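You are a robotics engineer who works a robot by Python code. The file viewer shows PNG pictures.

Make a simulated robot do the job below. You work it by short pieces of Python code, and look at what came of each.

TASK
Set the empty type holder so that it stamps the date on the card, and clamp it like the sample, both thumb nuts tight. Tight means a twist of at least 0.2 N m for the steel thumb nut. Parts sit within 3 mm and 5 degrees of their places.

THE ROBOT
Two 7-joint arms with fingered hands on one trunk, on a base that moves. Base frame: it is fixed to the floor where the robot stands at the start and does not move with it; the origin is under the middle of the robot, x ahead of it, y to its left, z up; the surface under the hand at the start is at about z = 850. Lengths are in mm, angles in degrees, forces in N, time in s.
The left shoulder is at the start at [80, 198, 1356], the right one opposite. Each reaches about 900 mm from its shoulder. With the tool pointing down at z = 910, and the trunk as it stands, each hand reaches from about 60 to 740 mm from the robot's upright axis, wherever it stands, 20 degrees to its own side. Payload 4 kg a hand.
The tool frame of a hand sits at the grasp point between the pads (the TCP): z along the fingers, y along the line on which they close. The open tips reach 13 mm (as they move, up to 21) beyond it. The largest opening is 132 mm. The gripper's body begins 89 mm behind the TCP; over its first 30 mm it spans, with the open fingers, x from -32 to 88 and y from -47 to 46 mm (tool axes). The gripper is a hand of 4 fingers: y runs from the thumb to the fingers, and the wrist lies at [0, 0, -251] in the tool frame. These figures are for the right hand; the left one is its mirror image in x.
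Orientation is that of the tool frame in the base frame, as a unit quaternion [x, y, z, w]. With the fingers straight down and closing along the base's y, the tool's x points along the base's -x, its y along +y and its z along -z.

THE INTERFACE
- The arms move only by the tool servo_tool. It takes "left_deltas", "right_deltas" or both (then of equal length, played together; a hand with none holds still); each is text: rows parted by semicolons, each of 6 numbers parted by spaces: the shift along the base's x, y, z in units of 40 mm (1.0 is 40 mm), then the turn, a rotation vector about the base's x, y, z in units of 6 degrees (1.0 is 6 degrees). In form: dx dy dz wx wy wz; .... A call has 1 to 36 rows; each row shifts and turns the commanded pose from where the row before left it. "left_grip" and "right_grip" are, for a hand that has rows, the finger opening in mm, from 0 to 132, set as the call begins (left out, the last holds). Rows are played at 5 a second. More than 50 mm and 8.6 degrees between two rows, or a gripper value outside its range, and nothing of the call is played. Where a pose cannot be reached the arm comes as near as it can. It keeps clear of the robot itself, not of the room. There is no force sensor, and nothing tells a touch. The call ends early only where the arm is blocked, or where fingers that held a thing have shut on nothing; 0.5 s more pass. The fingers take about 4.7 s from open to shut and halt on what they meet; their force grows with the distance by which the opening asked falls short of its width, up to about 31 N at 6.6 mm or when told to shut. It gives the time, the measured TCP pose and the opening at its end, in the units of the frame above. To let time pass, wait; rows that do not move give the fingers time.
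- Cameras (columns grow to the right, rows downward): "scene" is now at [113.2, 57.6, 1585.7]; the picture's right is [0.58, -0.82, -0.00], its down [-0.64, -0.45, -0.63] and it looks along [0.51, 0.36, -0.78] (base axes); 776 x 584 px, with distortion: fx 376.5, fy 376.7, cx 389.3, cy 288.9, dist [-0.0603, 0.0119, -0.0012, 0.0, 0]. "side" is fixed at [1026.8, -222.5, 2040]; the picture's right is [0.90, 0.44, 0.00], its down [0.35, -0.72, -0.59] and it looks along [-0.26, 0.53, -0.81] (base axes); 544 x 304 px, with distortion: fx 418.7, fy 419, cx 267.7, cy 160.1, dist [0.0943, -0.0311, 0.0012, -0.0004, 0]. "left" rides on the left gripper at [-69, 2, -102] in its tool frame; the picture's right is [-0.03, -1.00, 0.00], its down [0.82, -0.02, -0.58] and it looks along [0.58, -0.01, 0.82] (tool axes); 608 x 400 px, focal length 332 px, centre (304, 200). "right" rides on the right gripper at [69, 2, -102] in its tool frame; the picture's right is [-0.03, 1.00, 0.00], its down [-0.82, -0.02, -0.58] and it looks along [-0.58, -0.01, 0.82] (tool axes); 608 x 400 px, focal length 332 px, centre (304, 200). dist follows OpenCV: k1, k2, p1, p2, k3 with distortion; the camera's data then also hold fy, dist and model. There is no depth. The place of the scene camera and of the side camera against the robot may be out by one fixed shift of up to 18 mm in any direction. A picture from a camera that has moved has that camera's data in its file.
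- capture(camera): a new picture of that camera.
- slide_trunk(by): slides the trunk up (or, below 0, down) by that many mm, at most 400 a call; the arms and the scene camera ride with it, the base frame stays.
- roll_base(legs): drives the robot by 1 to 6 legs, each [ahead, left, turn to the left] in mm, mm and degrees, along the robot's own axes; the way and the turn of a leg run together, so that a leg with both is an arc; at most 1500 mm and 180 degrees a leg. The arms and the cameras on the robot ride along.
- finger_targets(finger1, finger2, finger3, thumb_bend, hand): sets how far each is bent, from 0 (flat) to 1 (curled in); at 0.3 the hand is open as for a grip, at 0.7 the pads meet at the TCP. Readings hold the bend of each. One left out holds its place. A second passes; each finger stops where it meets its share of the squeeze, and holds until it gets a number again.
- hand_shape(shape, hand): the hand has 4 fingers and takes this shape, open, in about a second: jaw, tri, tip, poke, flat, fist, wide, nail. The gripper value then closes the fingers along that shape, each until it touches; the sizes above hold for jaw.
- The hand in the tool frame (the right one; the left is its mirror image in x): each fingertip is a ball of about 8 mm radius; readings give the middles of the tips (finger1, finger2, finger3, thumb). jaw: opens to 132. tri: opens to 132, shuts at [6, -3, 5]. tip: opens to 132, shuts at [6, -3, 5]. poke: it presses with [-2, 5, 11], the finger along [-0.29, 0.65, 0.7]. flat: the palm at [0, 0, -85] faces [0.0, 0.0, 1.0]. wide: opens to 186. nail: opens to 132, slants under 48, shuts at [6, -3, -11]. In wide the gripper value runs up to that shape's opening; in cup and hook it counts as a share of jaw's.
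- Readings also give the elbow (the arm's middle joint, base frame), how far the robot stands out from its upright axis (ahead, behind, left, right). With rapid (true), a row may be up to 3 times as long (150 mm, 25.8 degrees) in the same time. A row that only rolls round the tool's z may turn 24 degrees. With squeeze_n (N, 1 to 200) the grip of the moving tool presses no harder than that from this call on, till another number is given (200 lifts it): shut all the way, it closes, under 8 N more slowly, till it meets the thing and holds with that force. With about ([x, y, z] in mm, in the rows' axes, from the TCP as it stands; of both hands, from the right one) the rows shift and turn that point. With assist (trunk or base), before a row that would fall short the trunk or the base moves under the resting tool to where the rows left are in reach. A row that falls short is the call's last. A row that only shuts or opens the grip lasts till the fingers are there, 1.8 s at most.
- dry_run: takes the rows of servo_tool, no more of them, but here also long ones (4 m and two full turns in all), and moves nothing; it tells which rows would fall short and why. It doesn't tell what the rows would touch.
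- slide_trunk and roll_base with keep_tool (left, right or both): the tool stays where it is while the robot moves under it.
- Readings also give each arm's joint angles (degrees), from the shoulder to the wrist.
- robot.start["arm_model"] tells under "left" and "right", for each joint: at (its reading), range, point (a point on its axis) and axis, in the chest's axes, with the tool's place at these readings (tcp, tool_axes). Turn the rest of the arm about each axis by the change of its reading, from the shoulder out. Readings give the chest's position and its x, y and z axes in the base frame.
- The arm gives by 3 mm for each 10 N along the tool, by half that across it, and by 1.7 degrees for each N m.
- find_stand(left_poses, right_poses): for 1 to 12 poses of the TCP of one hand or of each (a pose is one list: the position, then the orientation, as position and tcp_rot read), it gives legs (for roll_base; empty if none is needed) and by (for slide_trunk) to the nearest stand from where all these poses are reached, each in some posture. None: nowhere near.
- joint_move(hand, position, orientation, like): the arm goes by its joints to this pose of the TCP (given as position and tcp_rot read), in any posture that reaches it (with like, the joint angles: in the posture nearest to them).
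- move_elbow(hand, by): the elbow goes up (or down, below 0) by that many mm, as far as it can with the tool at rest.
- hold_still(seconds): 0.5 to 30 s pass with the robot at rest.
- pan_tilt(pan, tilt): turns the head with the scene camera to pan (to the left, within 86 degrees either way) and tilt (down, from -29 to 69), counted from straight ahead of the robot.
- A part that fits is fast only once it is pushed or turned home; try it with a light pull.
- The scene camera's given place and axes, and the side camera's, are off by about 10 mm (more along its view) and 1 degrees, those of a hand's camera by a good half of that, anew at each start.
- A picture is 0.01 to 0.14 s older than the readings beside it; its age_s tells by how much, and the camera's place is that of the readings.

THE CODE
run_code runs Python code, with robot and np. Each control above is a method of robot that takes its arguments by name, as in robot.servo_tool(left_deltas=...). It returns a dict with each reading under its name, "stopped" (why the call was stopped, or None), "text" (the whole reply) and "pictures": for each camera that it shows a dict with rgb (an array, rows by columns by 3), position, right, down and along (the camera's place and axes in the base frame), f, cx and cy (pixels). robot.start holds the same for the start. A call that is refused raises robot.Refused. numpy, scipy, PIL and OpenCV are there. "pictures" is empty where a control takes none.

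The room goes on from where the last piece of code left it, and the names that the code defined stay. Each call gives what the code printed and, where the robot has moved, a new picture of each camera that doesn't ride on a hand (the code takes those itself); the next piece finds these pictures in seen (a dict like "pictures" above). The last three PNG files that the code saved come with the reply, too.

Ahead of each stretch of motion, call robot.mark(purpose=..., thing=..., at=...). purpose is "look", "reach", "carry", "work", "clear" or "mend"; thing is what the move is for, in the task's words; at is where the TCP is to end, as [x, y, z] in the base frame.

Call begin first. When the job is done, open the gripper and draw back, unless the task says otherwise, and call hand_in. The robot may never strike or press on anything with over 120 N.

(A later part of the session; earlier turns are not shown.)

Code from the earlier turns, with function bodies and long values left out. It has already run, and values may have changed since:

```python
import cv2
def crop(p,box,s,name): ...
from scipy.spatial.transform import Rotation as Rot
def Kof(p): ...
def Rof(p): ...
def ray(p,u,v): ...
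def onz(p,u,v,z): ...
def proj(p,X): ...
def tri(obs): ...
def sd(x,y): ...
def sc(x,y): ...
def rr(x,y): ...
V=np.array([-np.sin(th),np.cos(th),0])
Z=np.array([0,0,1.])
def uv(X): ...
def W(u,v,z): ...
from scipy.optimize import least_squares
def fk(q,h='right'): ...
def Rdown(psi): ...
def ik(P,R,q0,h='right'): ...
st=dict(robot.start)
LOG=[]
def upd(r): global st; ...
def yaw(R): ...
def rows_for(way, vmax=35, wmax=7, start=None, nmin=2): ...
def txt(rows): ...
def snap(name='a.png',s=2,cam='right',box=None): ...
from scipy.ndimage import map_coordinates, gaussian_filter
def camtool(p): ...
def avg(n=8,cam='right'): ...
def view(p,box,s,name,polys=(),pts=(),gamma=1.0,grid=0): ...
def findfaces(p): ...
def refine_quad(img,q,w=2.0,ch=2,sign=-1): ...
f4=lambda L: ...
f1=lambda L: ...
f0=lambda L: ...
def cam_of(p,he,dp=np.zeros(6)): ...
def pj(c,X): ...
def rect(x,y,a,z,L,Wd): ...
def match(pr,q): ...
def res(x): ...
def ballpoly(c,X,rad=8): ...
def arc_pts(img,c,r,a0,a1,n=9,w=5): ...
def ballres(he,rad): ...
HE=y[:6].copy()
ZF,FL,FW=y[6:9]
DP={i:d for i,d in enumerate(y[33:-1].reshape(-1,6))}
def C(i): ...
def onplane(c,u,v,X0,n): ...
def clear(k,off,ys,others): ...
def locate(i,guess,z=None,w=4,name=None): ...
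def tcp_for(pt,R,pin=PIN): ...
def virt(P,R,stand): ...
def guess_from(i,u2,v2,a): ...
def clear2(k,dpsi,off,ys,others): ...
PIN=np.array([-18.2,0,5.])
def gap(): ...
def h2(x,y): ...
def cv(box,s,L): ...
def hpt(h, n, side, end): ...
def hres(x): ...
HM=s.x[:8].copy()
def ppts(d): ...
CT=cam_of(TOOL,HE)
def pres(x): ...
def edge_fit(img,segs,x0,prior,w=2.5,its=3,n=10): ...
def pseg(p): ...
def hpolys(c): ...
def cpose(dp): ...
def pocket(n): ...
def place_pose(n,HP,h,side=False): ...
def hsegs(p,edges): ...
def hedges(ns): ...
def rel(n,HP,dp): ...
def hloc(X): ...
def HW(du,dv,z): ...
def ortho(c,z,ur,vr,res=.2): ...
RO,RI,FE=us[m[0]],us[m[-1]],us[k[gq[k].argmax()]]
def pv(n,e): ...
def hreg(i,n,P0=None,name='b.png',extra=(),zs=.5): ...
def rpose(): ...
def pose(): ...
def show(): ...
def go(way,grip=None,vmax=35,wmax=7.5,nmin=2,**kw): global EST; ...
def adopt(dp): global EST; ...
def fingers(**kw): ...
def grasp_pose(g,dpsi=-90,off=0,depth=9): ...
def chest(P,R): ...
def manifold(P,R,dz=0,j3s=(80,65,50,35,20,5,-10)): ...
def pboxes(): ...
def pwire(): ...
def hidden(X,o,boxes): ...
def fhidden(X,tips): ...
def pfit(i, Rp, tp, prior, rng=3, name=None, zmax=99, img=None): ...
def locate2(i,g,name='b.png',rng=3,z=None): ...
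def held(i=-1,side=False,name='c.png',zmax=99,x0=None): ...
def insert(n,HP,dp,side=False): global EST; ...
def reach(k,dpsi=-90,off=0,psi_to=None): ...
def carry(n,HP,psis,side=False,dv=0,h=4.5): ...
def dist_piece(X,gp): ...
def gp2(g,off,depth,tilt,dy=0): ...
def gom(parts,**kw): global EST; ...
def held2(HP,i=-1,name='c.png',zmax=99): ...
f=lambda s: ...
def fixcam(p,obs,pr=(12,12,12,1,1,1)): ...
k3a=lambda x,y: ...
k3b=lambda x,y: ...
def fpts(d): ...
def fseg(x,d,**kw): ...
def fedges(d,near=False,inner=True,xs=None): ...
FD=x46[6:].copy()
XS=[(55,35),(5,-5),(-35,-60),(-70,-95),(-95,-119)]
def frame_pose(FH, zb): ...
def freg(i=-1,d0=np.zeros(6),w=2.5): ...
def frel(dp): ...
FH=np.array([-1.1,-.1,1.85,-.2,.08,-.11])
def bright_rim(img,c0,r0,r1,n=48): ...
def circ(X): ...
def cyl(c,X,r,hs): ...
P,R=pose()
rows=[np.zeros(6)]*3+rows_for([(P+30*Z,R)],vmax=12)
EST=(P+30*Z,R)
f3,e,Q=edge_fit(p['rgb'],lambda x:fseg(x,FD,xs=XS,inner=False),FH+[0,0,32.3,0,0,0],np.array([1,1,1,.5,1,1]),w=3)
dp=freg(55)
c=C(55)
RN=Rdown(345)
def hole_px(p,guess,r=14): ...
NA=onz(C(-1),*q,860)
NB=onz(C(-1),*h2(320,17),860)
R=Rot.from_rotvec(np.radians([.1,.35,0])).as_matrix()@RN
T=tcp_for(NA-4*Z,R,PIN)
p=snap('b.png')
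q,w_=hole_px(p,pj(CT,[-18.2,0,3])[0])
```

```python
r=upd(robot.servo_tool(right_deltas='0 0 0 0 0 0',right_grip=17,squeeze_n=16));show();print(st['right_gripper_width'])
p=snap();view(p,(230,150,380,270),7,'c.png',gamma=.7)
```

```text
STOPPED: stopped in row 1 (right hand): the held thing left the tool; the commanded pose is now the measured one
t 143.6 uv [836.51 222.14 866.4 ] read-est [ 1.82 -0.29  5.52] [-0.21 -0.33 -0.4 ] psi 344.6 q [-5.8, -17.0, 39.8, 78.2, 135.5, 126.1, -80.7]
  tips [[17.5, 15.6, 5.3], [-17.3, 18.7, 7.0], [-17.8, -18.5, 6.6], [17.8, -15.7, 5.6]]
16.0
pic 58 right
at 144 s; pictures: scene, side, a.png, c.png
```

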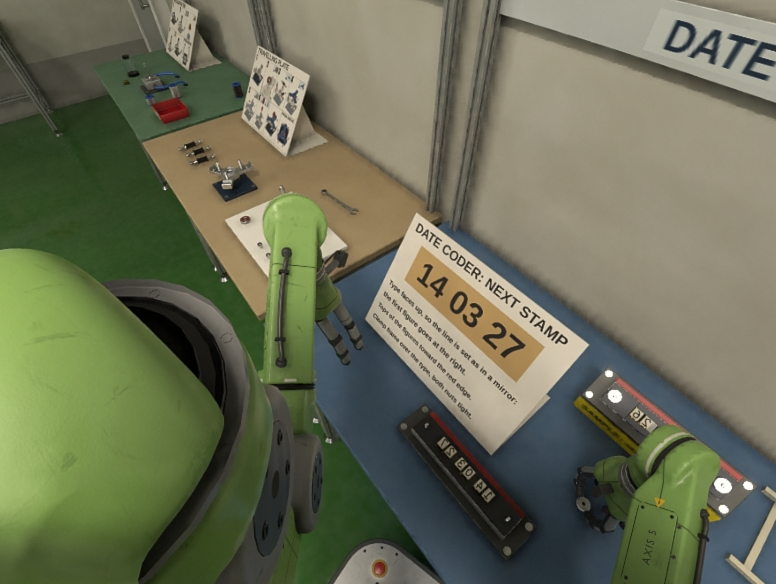

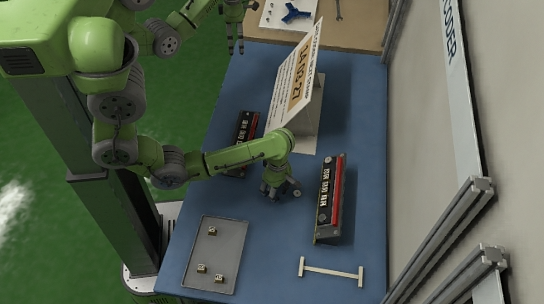

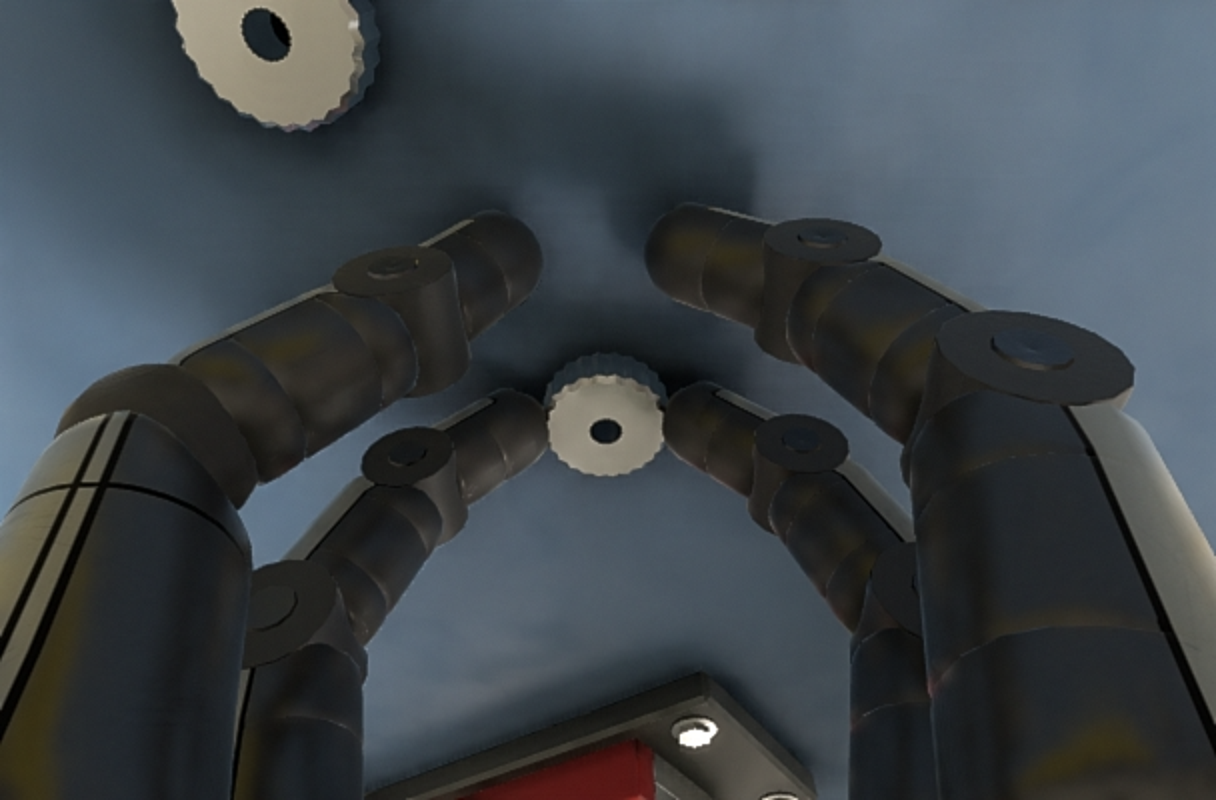

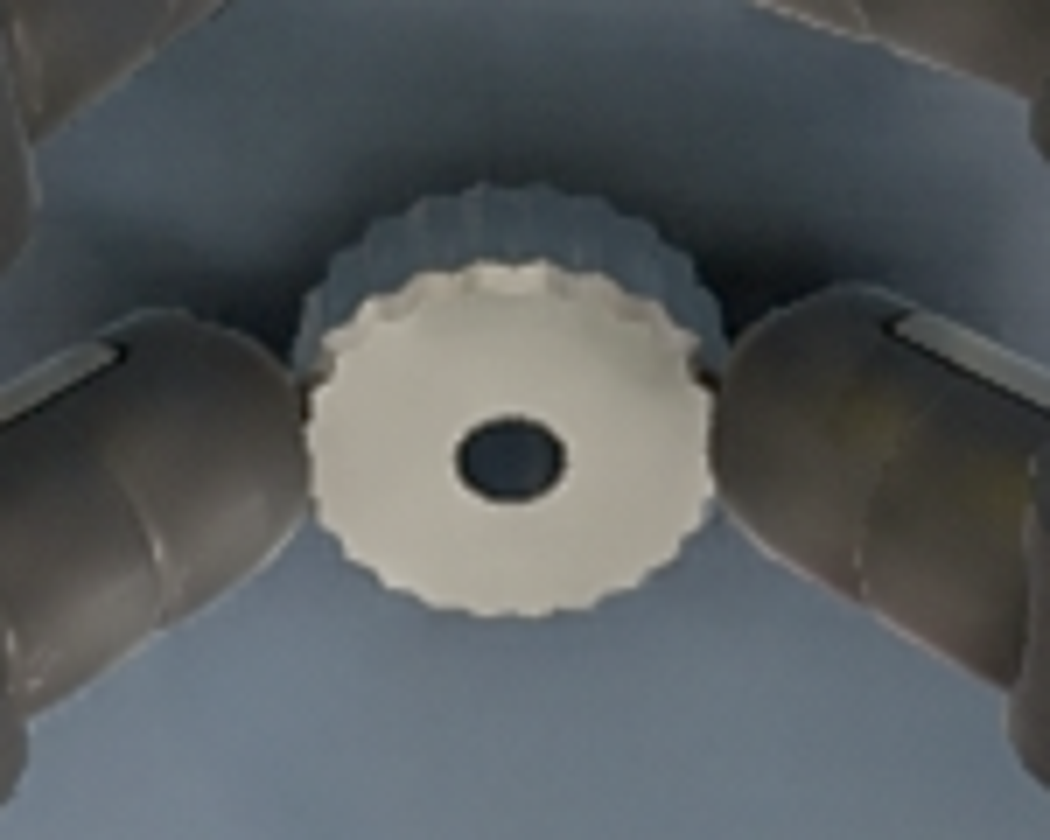

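```python
P,R=pose();EST=(P+W(.5,0,4.5),Rot.from_rotvec(np.radians([-.1,-.35,0])).as_matrix()@R)
SR=HW(0.05,-104.6,896);SL=HW(0.1,104.9,896)
robot.mark(purpose='carry',thing='thumb nut',at=(SR+15*Z).tolist())
P,R=pose();go([(P+24*Z,R)],vmax=8)
p=snap();view(p,(230,150,380,270),7,'c.png',gamma=.7)
```

```text
t 145.6 uv [836.14 223.39 888.3 ] read-est [ 0.95  0.96 -1.08] [-0.13 -0.1  -0.4 ] psi 344.6 q [-6.0, -18.6, 43.7, 79.2, 132.0, 131.3, -84.0]
  tips [[17.5, 15.6, 5.3], [-18.6, 18.4, 6.0], [-17.5, -18.0, 6.4], [17.8, -15.7, 5.6]]
pic 59 right
at 146 s; pictures: scene, side, a.png, c.png
```

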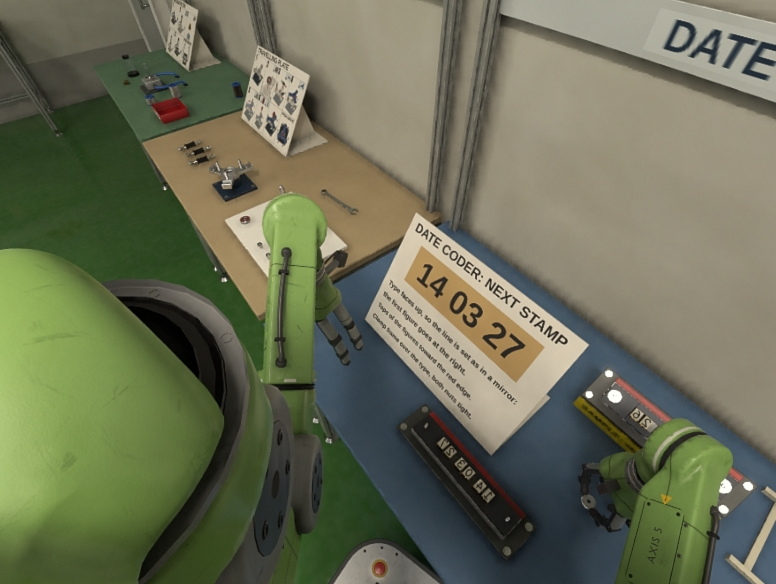

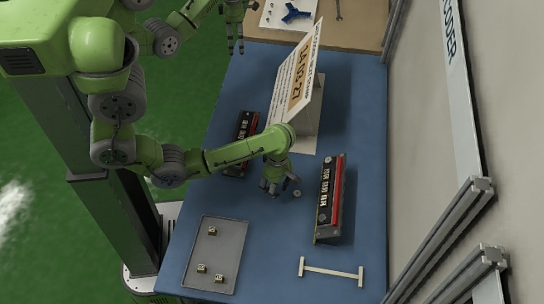

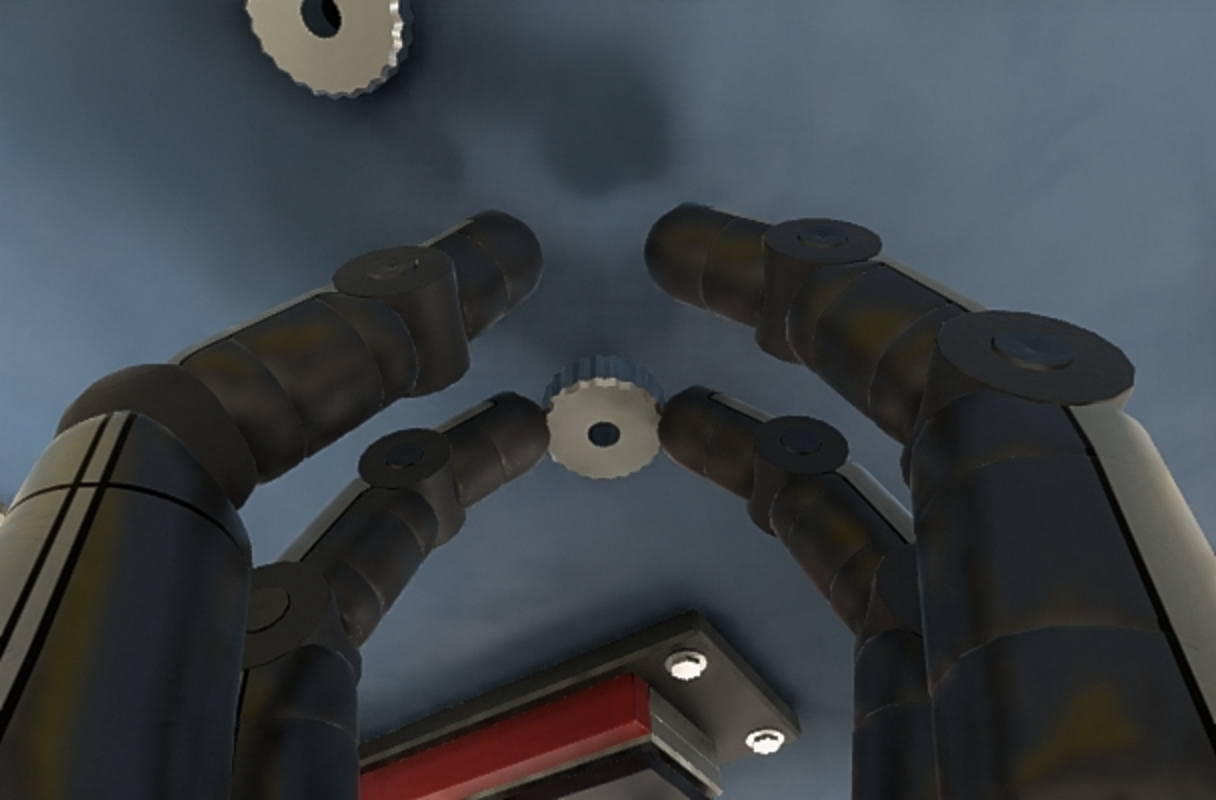

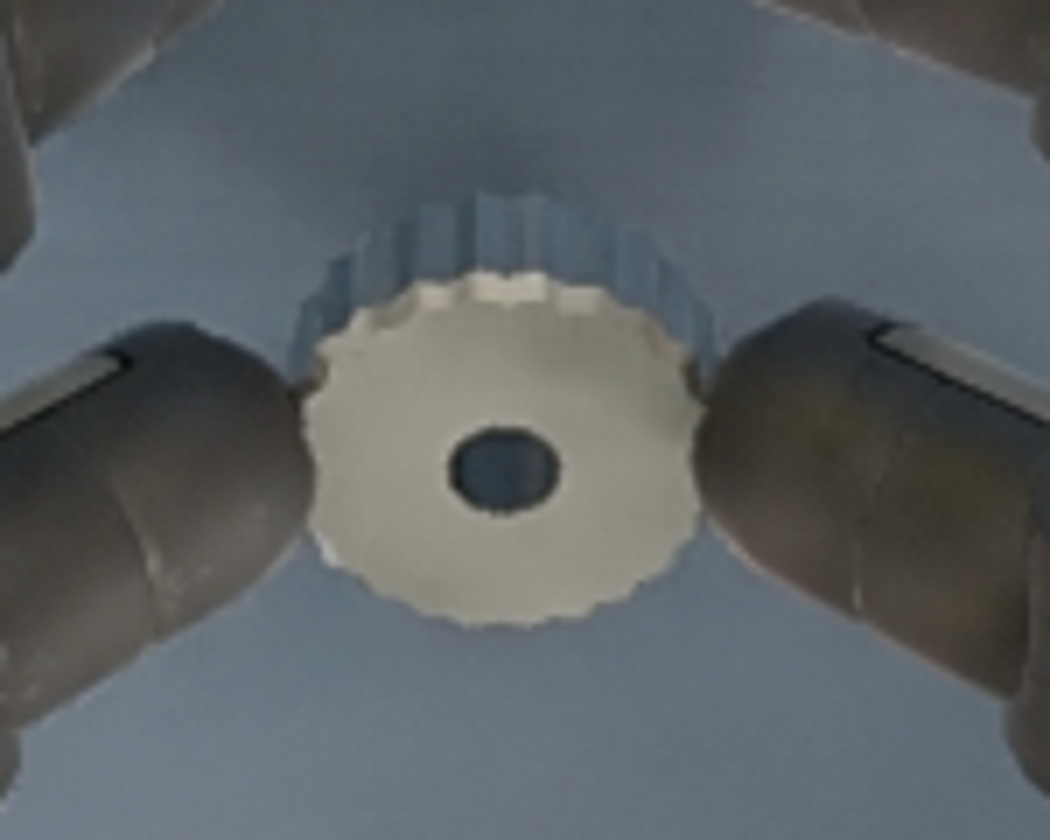

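```python
q,w_=hole_px(p,pj(CT,[-18.2,0,3.5])[0]);NP=onplane(CT,*q,np.array([-18.1,0,0]),np.array([1.,0,0]));print(NP,w_)
NBOT=NP+[0,0,10]
def nut_pose(S_,h,psi,nb=None):
    R=Rdown(psi);return S_+h*Z-R@(NBOT if nb is None else nb),R
P,R=pose();Tn,Rn=nut_pose(SR,27,388)
go([(P+W(-10,6,28),Rdown(351)),(Tn+W(45,-22,0),Rdown(376)),(Tn,Rn)],vmax=22,wmax=6)
p=snap();p['rgb']=avg(3)
def hmodel(c): return [pj(c,[HW(RO,-120.4,HM[3]),HW(RO,120.4,HM[3]),HW(FE,120.4,HM[3]),HW(FE,-120.4,HM[3])])]
view(p,(200,100,410,270),6,'c.png',gamma=.7,pts=pj(C(-1),[SR,HW(RO,-120.4,HM[3])]))
```

```text
[-18.1    0.01   3.54] 16.0
t 148.0 uv [700.99 313.71 935.5 ] read-est [ 0.53  1.96 -1.04] [ 0.14 -0.08 -0.46] psi 27.5 q [-32.8, -36.2, 58.1, 87.9, 125.1, 141.4, -107.2]
  tips [[17.5, 15.6, 5.3], [-17.8, 17.9, 5.9], [-17.5, -18.0, 6.4], [17.8, -15.7, 5.6]]
pic 60 right
at 148 s; pictures: scene, side, a.png, c.png
```

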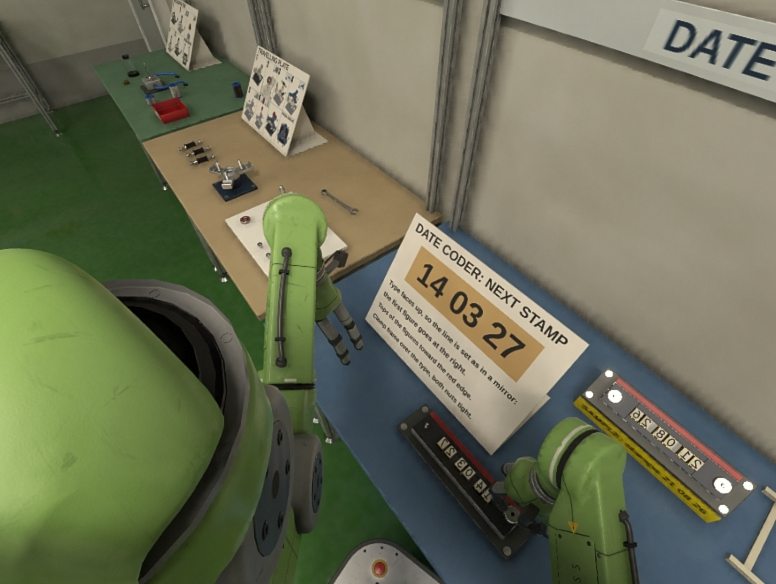

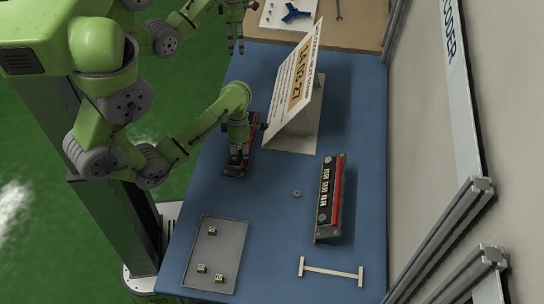

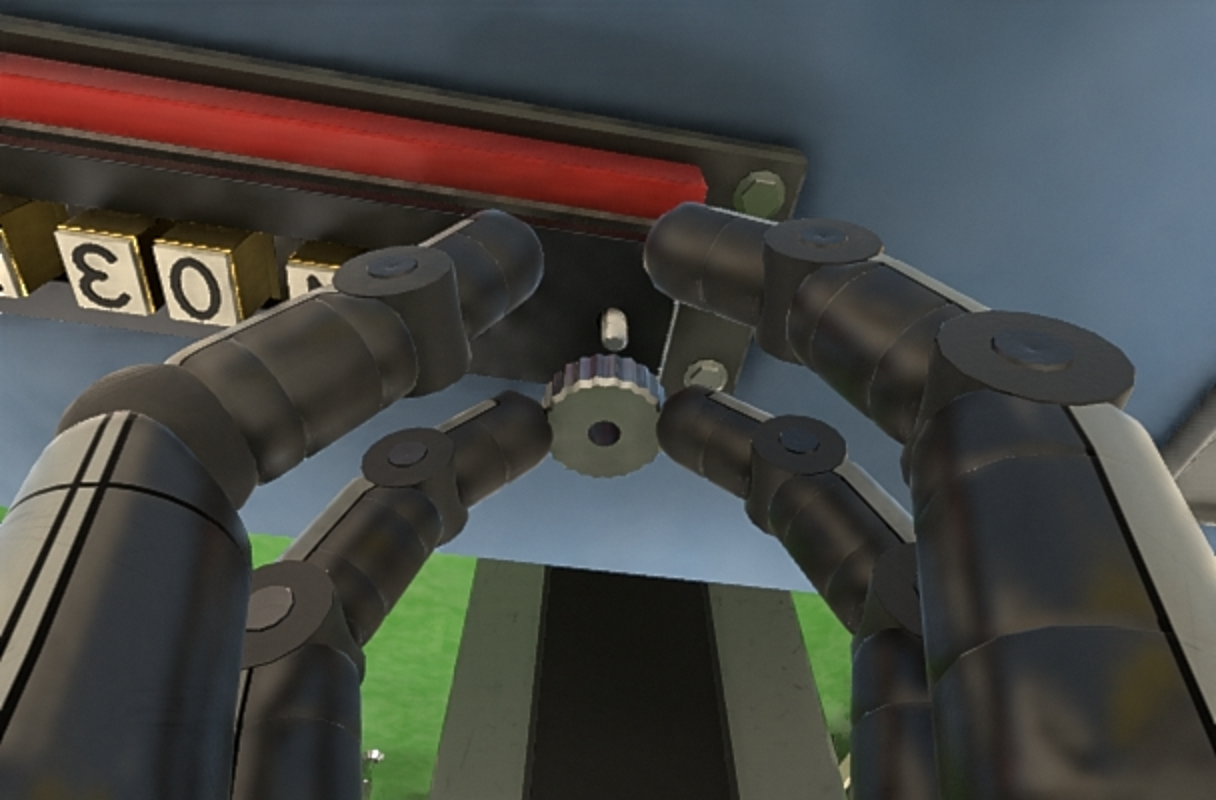

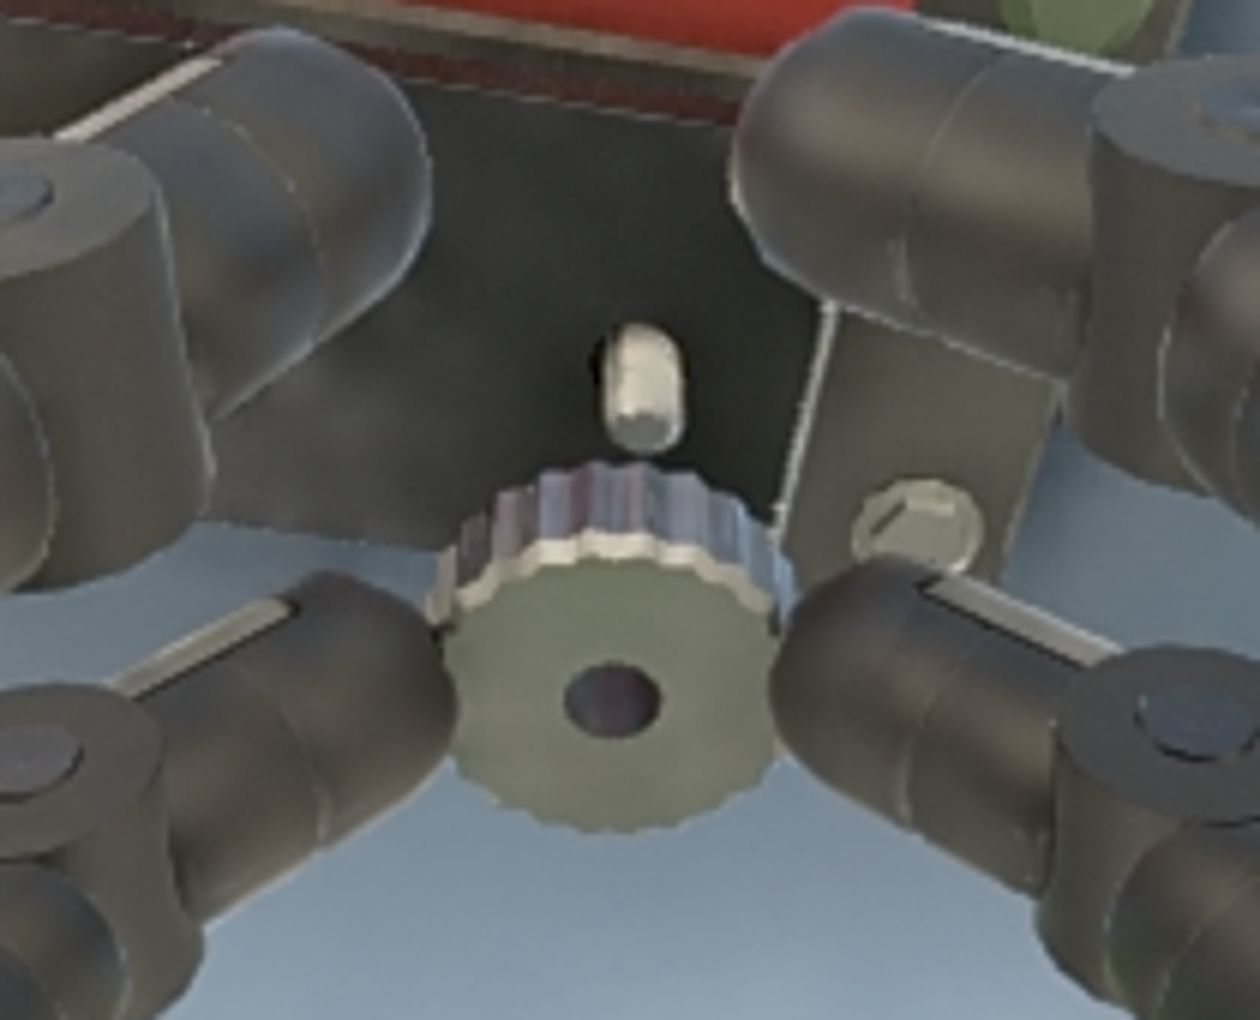

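```python
def greg(i=-1,d0=None,w=2.5,name='b.png',nut=None,rng=3,zs=1.0,box=(0,0,608,300)):
    i=i%len(LOG);p=LOG[i];E=[];c0=cam_of(p,HE,np.zeros(6) if d0 is None else d0);cp=c0['position']
    for n in range(6):
        q=rect(*pocket(n)[:2],16.45,898,FL,FW);m=q.mean(0)
        for j in range(4):
            a,b=q[j],q[(j+1)%4];o=(a+b)/2-m
            if o@(cp-(a+b)/2)<0: E.append((a,b))
    for v_ in np.arange(-120,120,20):
        for u_ in (RO-.3,RI+.3): E.append((HW(u_,v_,HM[3]),HW(u_,v_+20,HM[3])))
    for sg in(-1,1):
        if sg*(hloc(cp)[1])<120: E+=[(HW(RI,sg*120.4,HM[3]),HW(RO,sg*120.4,HM[3]))]*3
    def ok(X):
        t=p['R'].T@(X-p['P']);q=pj(CT,t)[0]
        if not((t-CT['position'])@CT['along']>30 and 4<q[0]<604 and 4<q[1]<396) or fhidden2(t,p['tips']): return False
        if X[2]<880:  # hidden by frame or type
            s_=(886-X[2])/(cp[2]-X[2]);h=hloc(X+s_*(cp-X))
            if abs(h[0])<22.6 and abs(h[1])<120: return False
        if nut is not None and np.linalg.norm(q-pj(CT,nut)[0])<42: return False
        return True
    E=np.array([e for e in E if ok(e[0]*.8+e[1]*.2) and ok(e[0]*.2+e[1]*.8)])
    segs=lambda dp:pj(cam_of(p,HE,dp),E.reshape(-1,3)).reshape(-1,2,2)
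    a=gaussian_filter(p['rgb'].astype(float),(.8,.8,0));G=np.sqrt((np.gradient(a,axis=0)**2+np.gradient(a,axis=1)**2).sum(2))**.5
    t=np.linspace(.1,.9,8)[None,:,None];best=(-1,0);d0=np.zeros(6) if d0 is None else d0
    for du in np.arange(-rng,rng+.01,.33):
        for dv in np.arange(-rng,rng+.01,.33):
            dp=d0+np.r_[W(du,dv,0),0,0,0];Sg=segs(dp);q=(Sg[:,:1]*(1-t)+Sg[:,1:]*t).reshape(-1,2);s_=map_coordinates(G,[q[:,1],q[:,0]],order=1).sum()
            if s_>best[0]:best=(s_,dp)
    dp,e,Q=edge_fit(p['rgb'],segs,best[1],np.array([1.5,1.5,zs,.1,.1,.3]),w=1.5,its=2);DP[i]=dp;print('dp',uv(dp[:3]),dp[3:],'med %.2f'%e,len(E))
    if name: view(p,box,3,name,gamma=.7,polys=list(segs(dp)),pts=pj(C(i),[SR,SL]))
    return dp
def fhidden2(X,tips):
    o=CT['position'];d=X-o;L=np.linalg.norm(d);d=d/L
    for t in tips:
        sg=np.sign(t[1]);ay=abs(t[1]);k1=np.array([t[0],sg*(ay+16*(1-ay/80)+2),t[2]-19]);k2=np.array([t[0],sg*(36+ay*.38),t[2]-48]);k3=np.array([t[0],sg*38,-90])
        for A,B,r_ in((np.array(t),k1,9.5),(k1,k2,12),(k2,k3,13)):
            for s_ in np.linspace(0,1,5):
                c_=A+s_*(B-A);k=(c_-o)@d
                if k<L+2 and np.linalg.norm(c_-o-k*d)<r_: return True
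    return False
def dread():
    P,R=rpose();return np.r_[P-EST[0],np.degrees(Rot.from_matrix(R@EST[1].T).as_rotvec())]
dp=greg(60,d0=dread(),nut=NP,rng=2)
qs=cv((200,100),6,[(643,431)])[0];Xs=onz(C(60),*qs,896);print('stud seen',hloc(Xs))
```

```text
dp [-0.87  2.34 -2.04] [ 0.24 -0.12 -0.24] med 0.55 16
stud seen [  -0.5  -104.39  896.  ]
at 148 s; pictures: b.png
```

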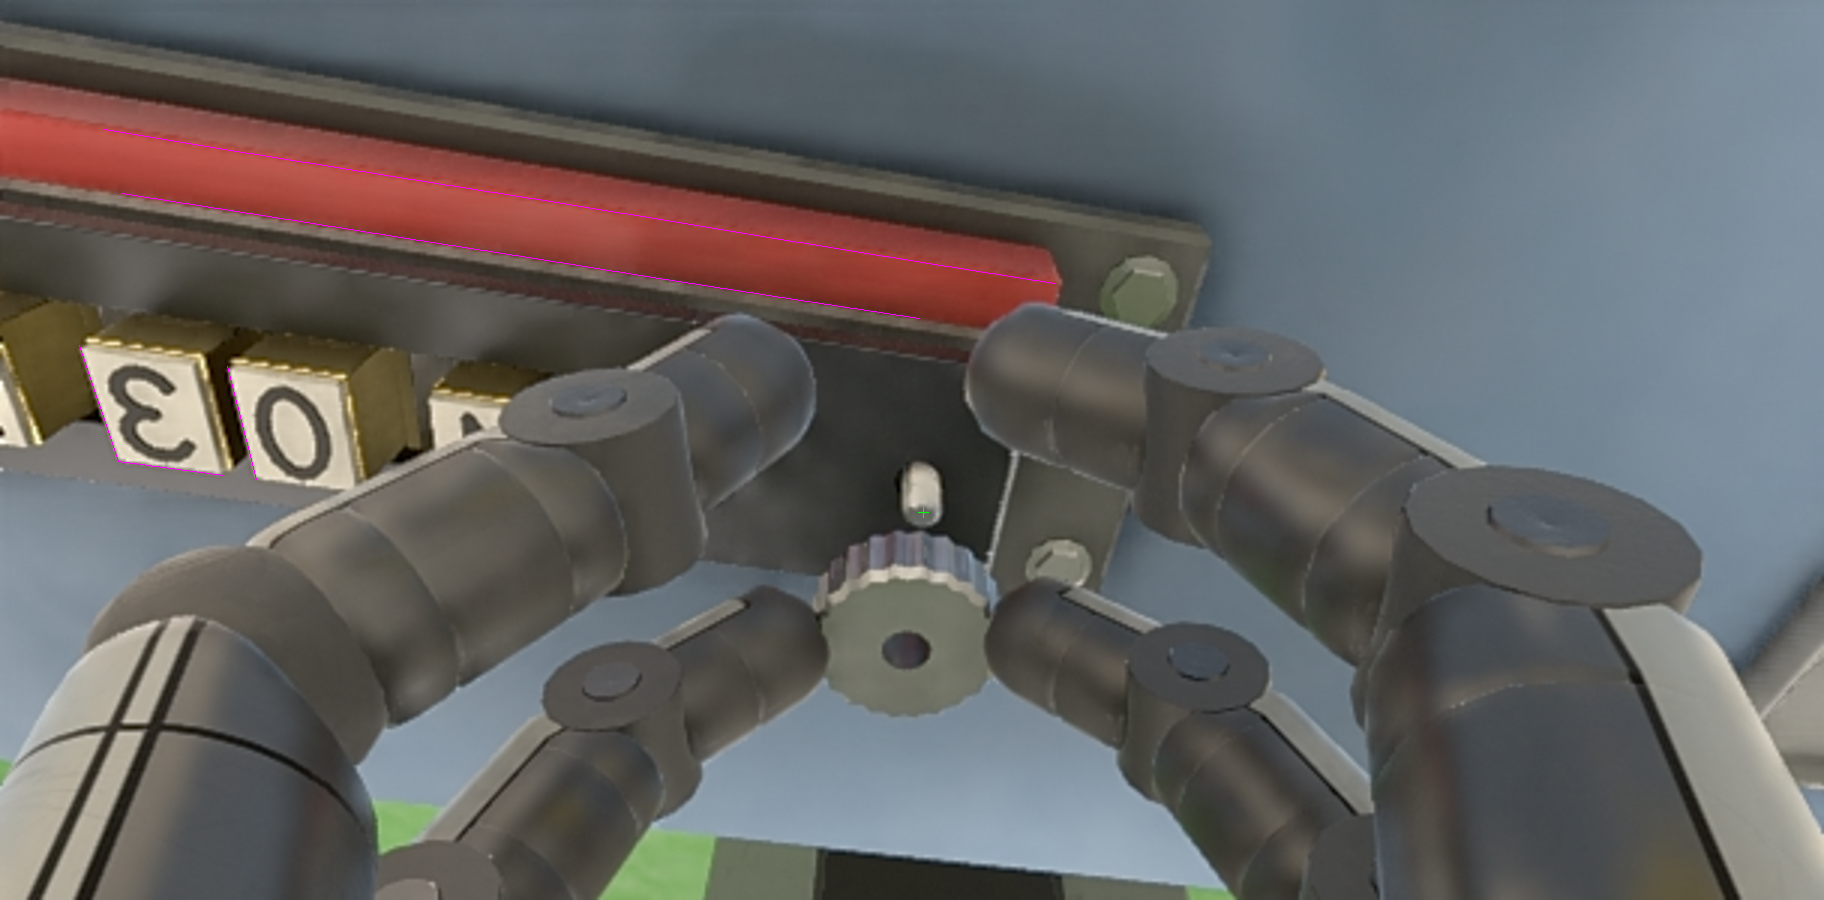

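```python
bias=np.r_[SR-Xs,0,0,0];adopt(dp+bias)
def nrel(S_,dp,nb=None):
    P,R=cpose(dp);d=P+R@(NBOT if nb is None else nb)-S_;print('nut underside - stud tip (u,v,z)',uv(d),'tilt',np.degrees(R[:2,2]));return d
go([nut_pose(SR,14,388),nut_pose(SR,2,388)],vmax=8)
p=snap();p['rgb']=avg(3)
dp=greg(nut=NP,rng=1.5)+bias;nrel(SR,dp);print(hole_px(p,pj(CT,NP)[0]),pj(CT,NP))
```

```text
t 149.2 uv [701.51 311.89 912.  ] read-est [1.05 0.14 0.46] [-0.17  0.19 -0.23] psi 27.8 q [-32.5, -34.4, 53.2, 88.1, 128.7, 136.4, -104.1]
  tips [[17.5, 15.6, 5.3], [-17.8, 17.9, 5.9], [-17.5, -18.0, 6.4], [17.8, -15.7, 5.6]]
pic 61 right
dp [-2.42  2.54 -4.18] [-0.01 -0.01 -0.08] med 0.27 10
nut underside - stud tip (u,v,z) [-1.87  2.36 -2.18] tilt [ 0.01 -0.01]
(array([301.61, 216.58]), np.float64(16.25)) [[301.53 216.71]]
at 149 s; pictures: scene, side, a.png, b.png
```

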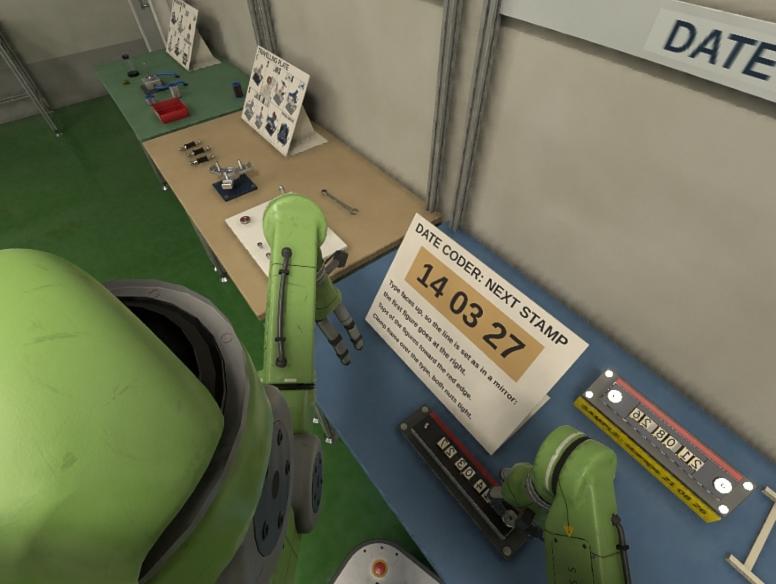

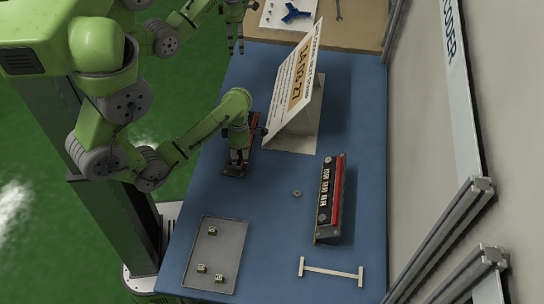

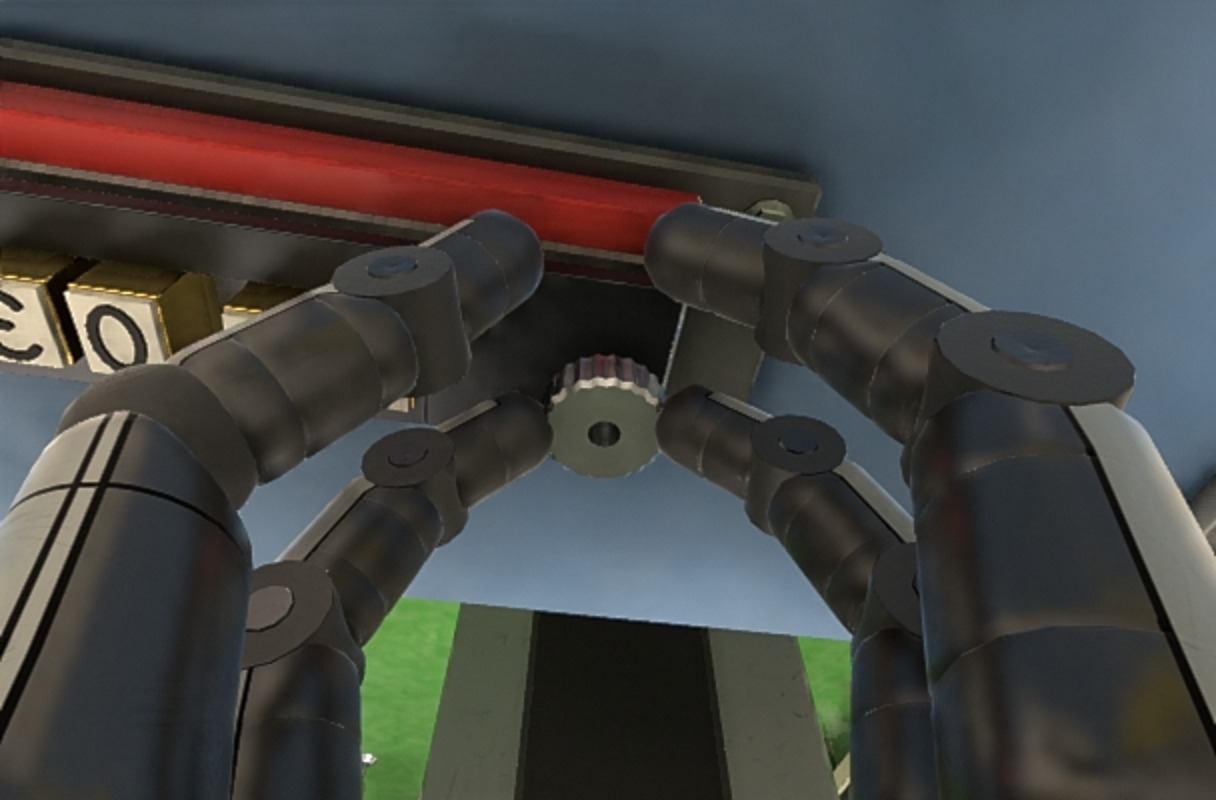

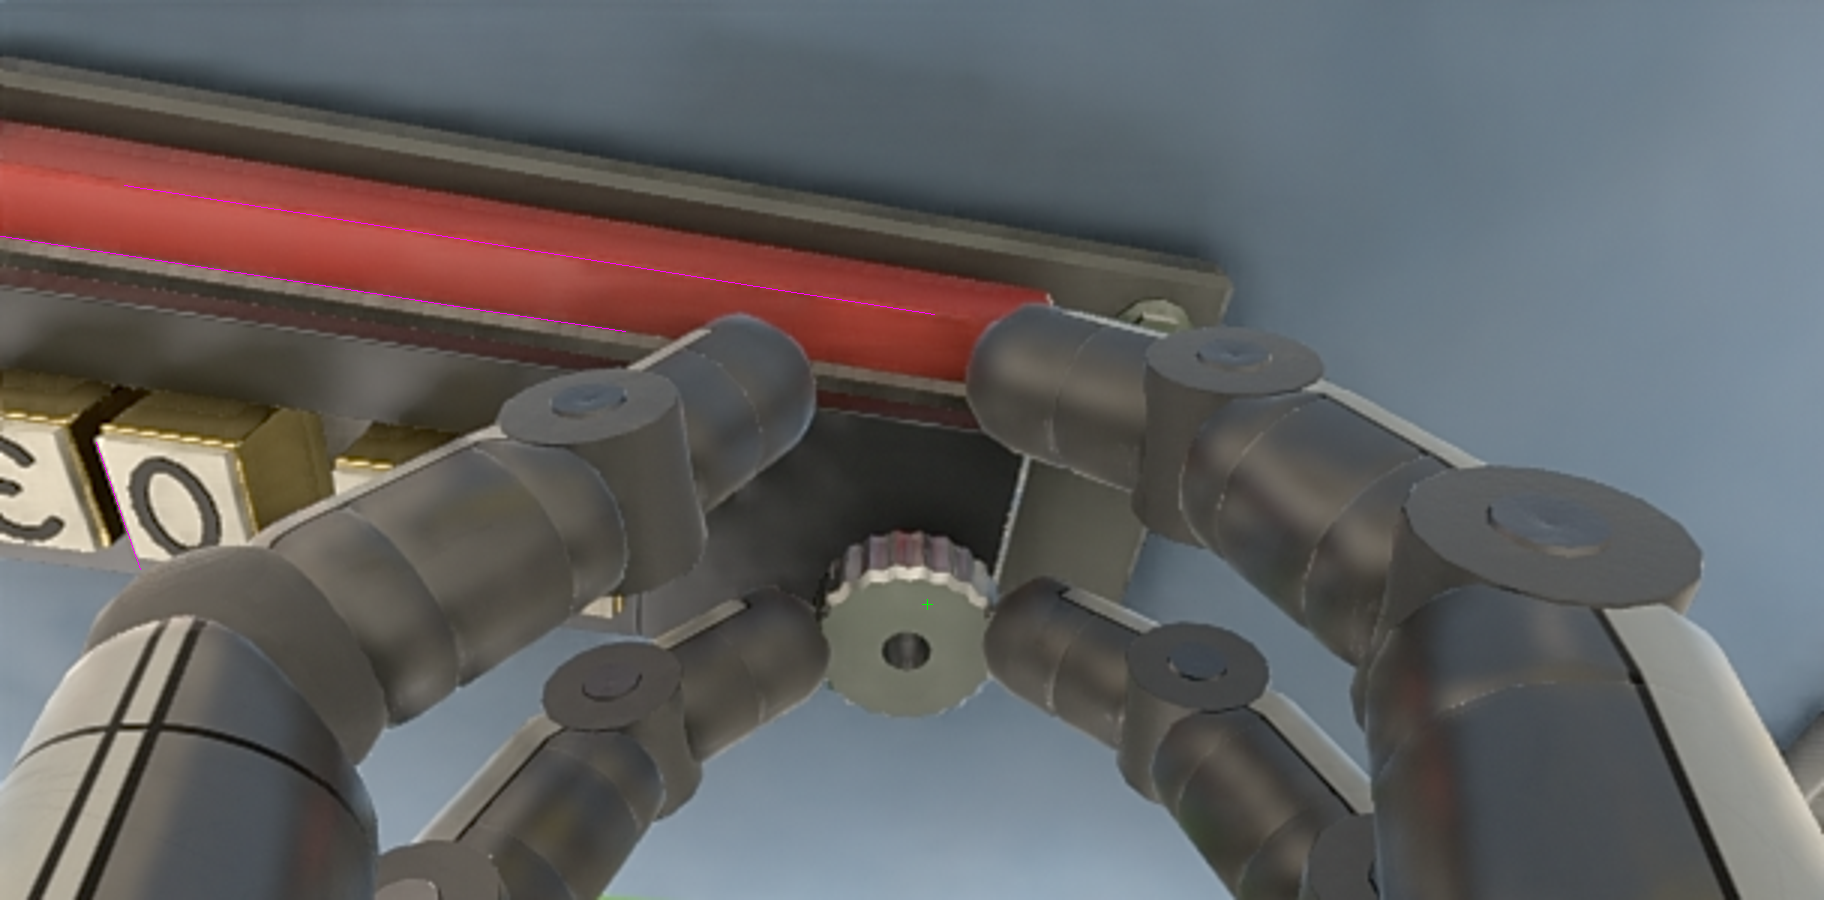

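```python
DP[60]=DP[60]+bias;DP.pop(61)
def ncc_pt(i,j,X,half=7,rng=5,res=.2):
    # where the patch round X of picture i lies in picture j (both rectified on X's level)
    h=hloc(X);A,_,_=ortho(C(i),X[2],(h[0]-half,h[0]+half),(h[1]-half,h[1]+half),res);B,_,_=ortho(C(j),X[2],(h[0]-half-rng,h[0]+half+rng),(h[1]-half-rng,h[1]+half+rng),res)
    m=cv2.matchTemplate(B,A,cv2.TM_CCOEFF_NORMED);_,mx,_,lc=cv2.minMaxLoc(m);du=-(lc[0]*res-rng);dv=lc[1]*res-rng
    return pj(C(j),HW(h[0]+du,h[1]+dv,X[2]))[0],mx,(round(du,2),round(dv,2))
c=C(60);F=[onz(c,*h2(806,160),857),onz(c,*h2(225,255),898),onz(c,*h2(160,250),898),onz(c,*h2(190,280),898),onz(c,*h2(673,330),877.7)]
M=[ncc_pt(60,61,X,half=h_) for X,h_ in zip(F,(7,5,5,6,3))];print([m[1:] for m in M])
s=least_squares(lambda d:np.r_[((pj(cam_of(LOG[61],HE,d),F[:4])-np.array([m[0] for m in M[:4]]))/.5).ravel(),d/[1.5,1.5,1,.15,.15,.3]],np.zeros(6));dp=s.x;print(uv(dp[:3]),dp[3:],s.fun);nrel(SR,dp)
```

```text
[(0.9407481551170349, (-0.0, 0.4)), (0.9446964859962463, (-0.0, 0.8)), (0.951418399810791, (0.2, 1.0)), (0.9745422005653381, (-0.0, 1.0)), (0.9563916921615601, (1.8, 0.4))]
[-0.2  -0.57 -0.43] [-0.02 -0.01  0.11] [ 0.02 -0.01 -0.62 -0.4   0.43  0.57  0.22 -0.2  -0.03 -0.4  -0.43 -0.13 -0.08  0.36]
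nut underside - stud tip (u,v,z) [-0.19 -0.6   1.57] tilt [ 0.01 -0.02]
at 149 s; pictures: none, as the robot has not moved
```

```python
adopt(dp);DP[61]=dp
gom([([nut_pose(SR,.8,388)],2,5),([nut_pose(SR,-3.3,388)],2,5)])
p=snap();p['rgb']=avg(3);print(hole_px(p,pj(CT,NP)[0]),pj(CT,NP))
def preg(i,j,F,halves,pr=(1.5,1.5,1.5,.15,.15,.3)):
    M=[ncc_pt(i,j,X,half=h_) for X,h_ in zip(F,halves)];print([(round(m[1],2),m[2]) for m in M]);k=[n for n,m in enumerate(M) if m[1]>.7]
    s=least_squares(lambda d:np.r_[((pj(cam_of(LOG[j],HE,d),np.array(F)[k])-np.array([M[n][0] for n in k]))/.5).ravel(),d/np.array(pr)],np.zeros(6));return s.x
dp=preg(61,62,F[:4],(7,5,5,6));nrel(SR,dp)
view(p,(200,100,410,270),6,'c.png',gamma=.7)
```

```text
t 150.7 uv [700.1  313.13 907.8 ] read-est [-0.36  1.38  1.56] [-0.17  0.19 -0.12] psi 27.9 q [-32.7, -33.9, 52.2, 88.0, 129.4, 135.4, -103.3]
  tips [[17.5, 15.6, 5.3], [-18.9, 18.0, 5.3], [-18.1, -18.4, 4.6], [17.8, -15.7, 5.6]]
pic 62 right
(array([301.88, 216.82]), np.float64(16.25)) [[301.53 216.71]]
[(0.93, (0.2, -0.4)), (0.97, (0.6, -0.8)), (0.97, (0.6, -1.0)), (0.97, (0.6, -0.8))]
nut underside - stud tip (u,v,z) [-0.15  0.48 -2.85] tilt [-0.    0.03]
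at 151 s; pictures: scene, side, a.png, c.png
```

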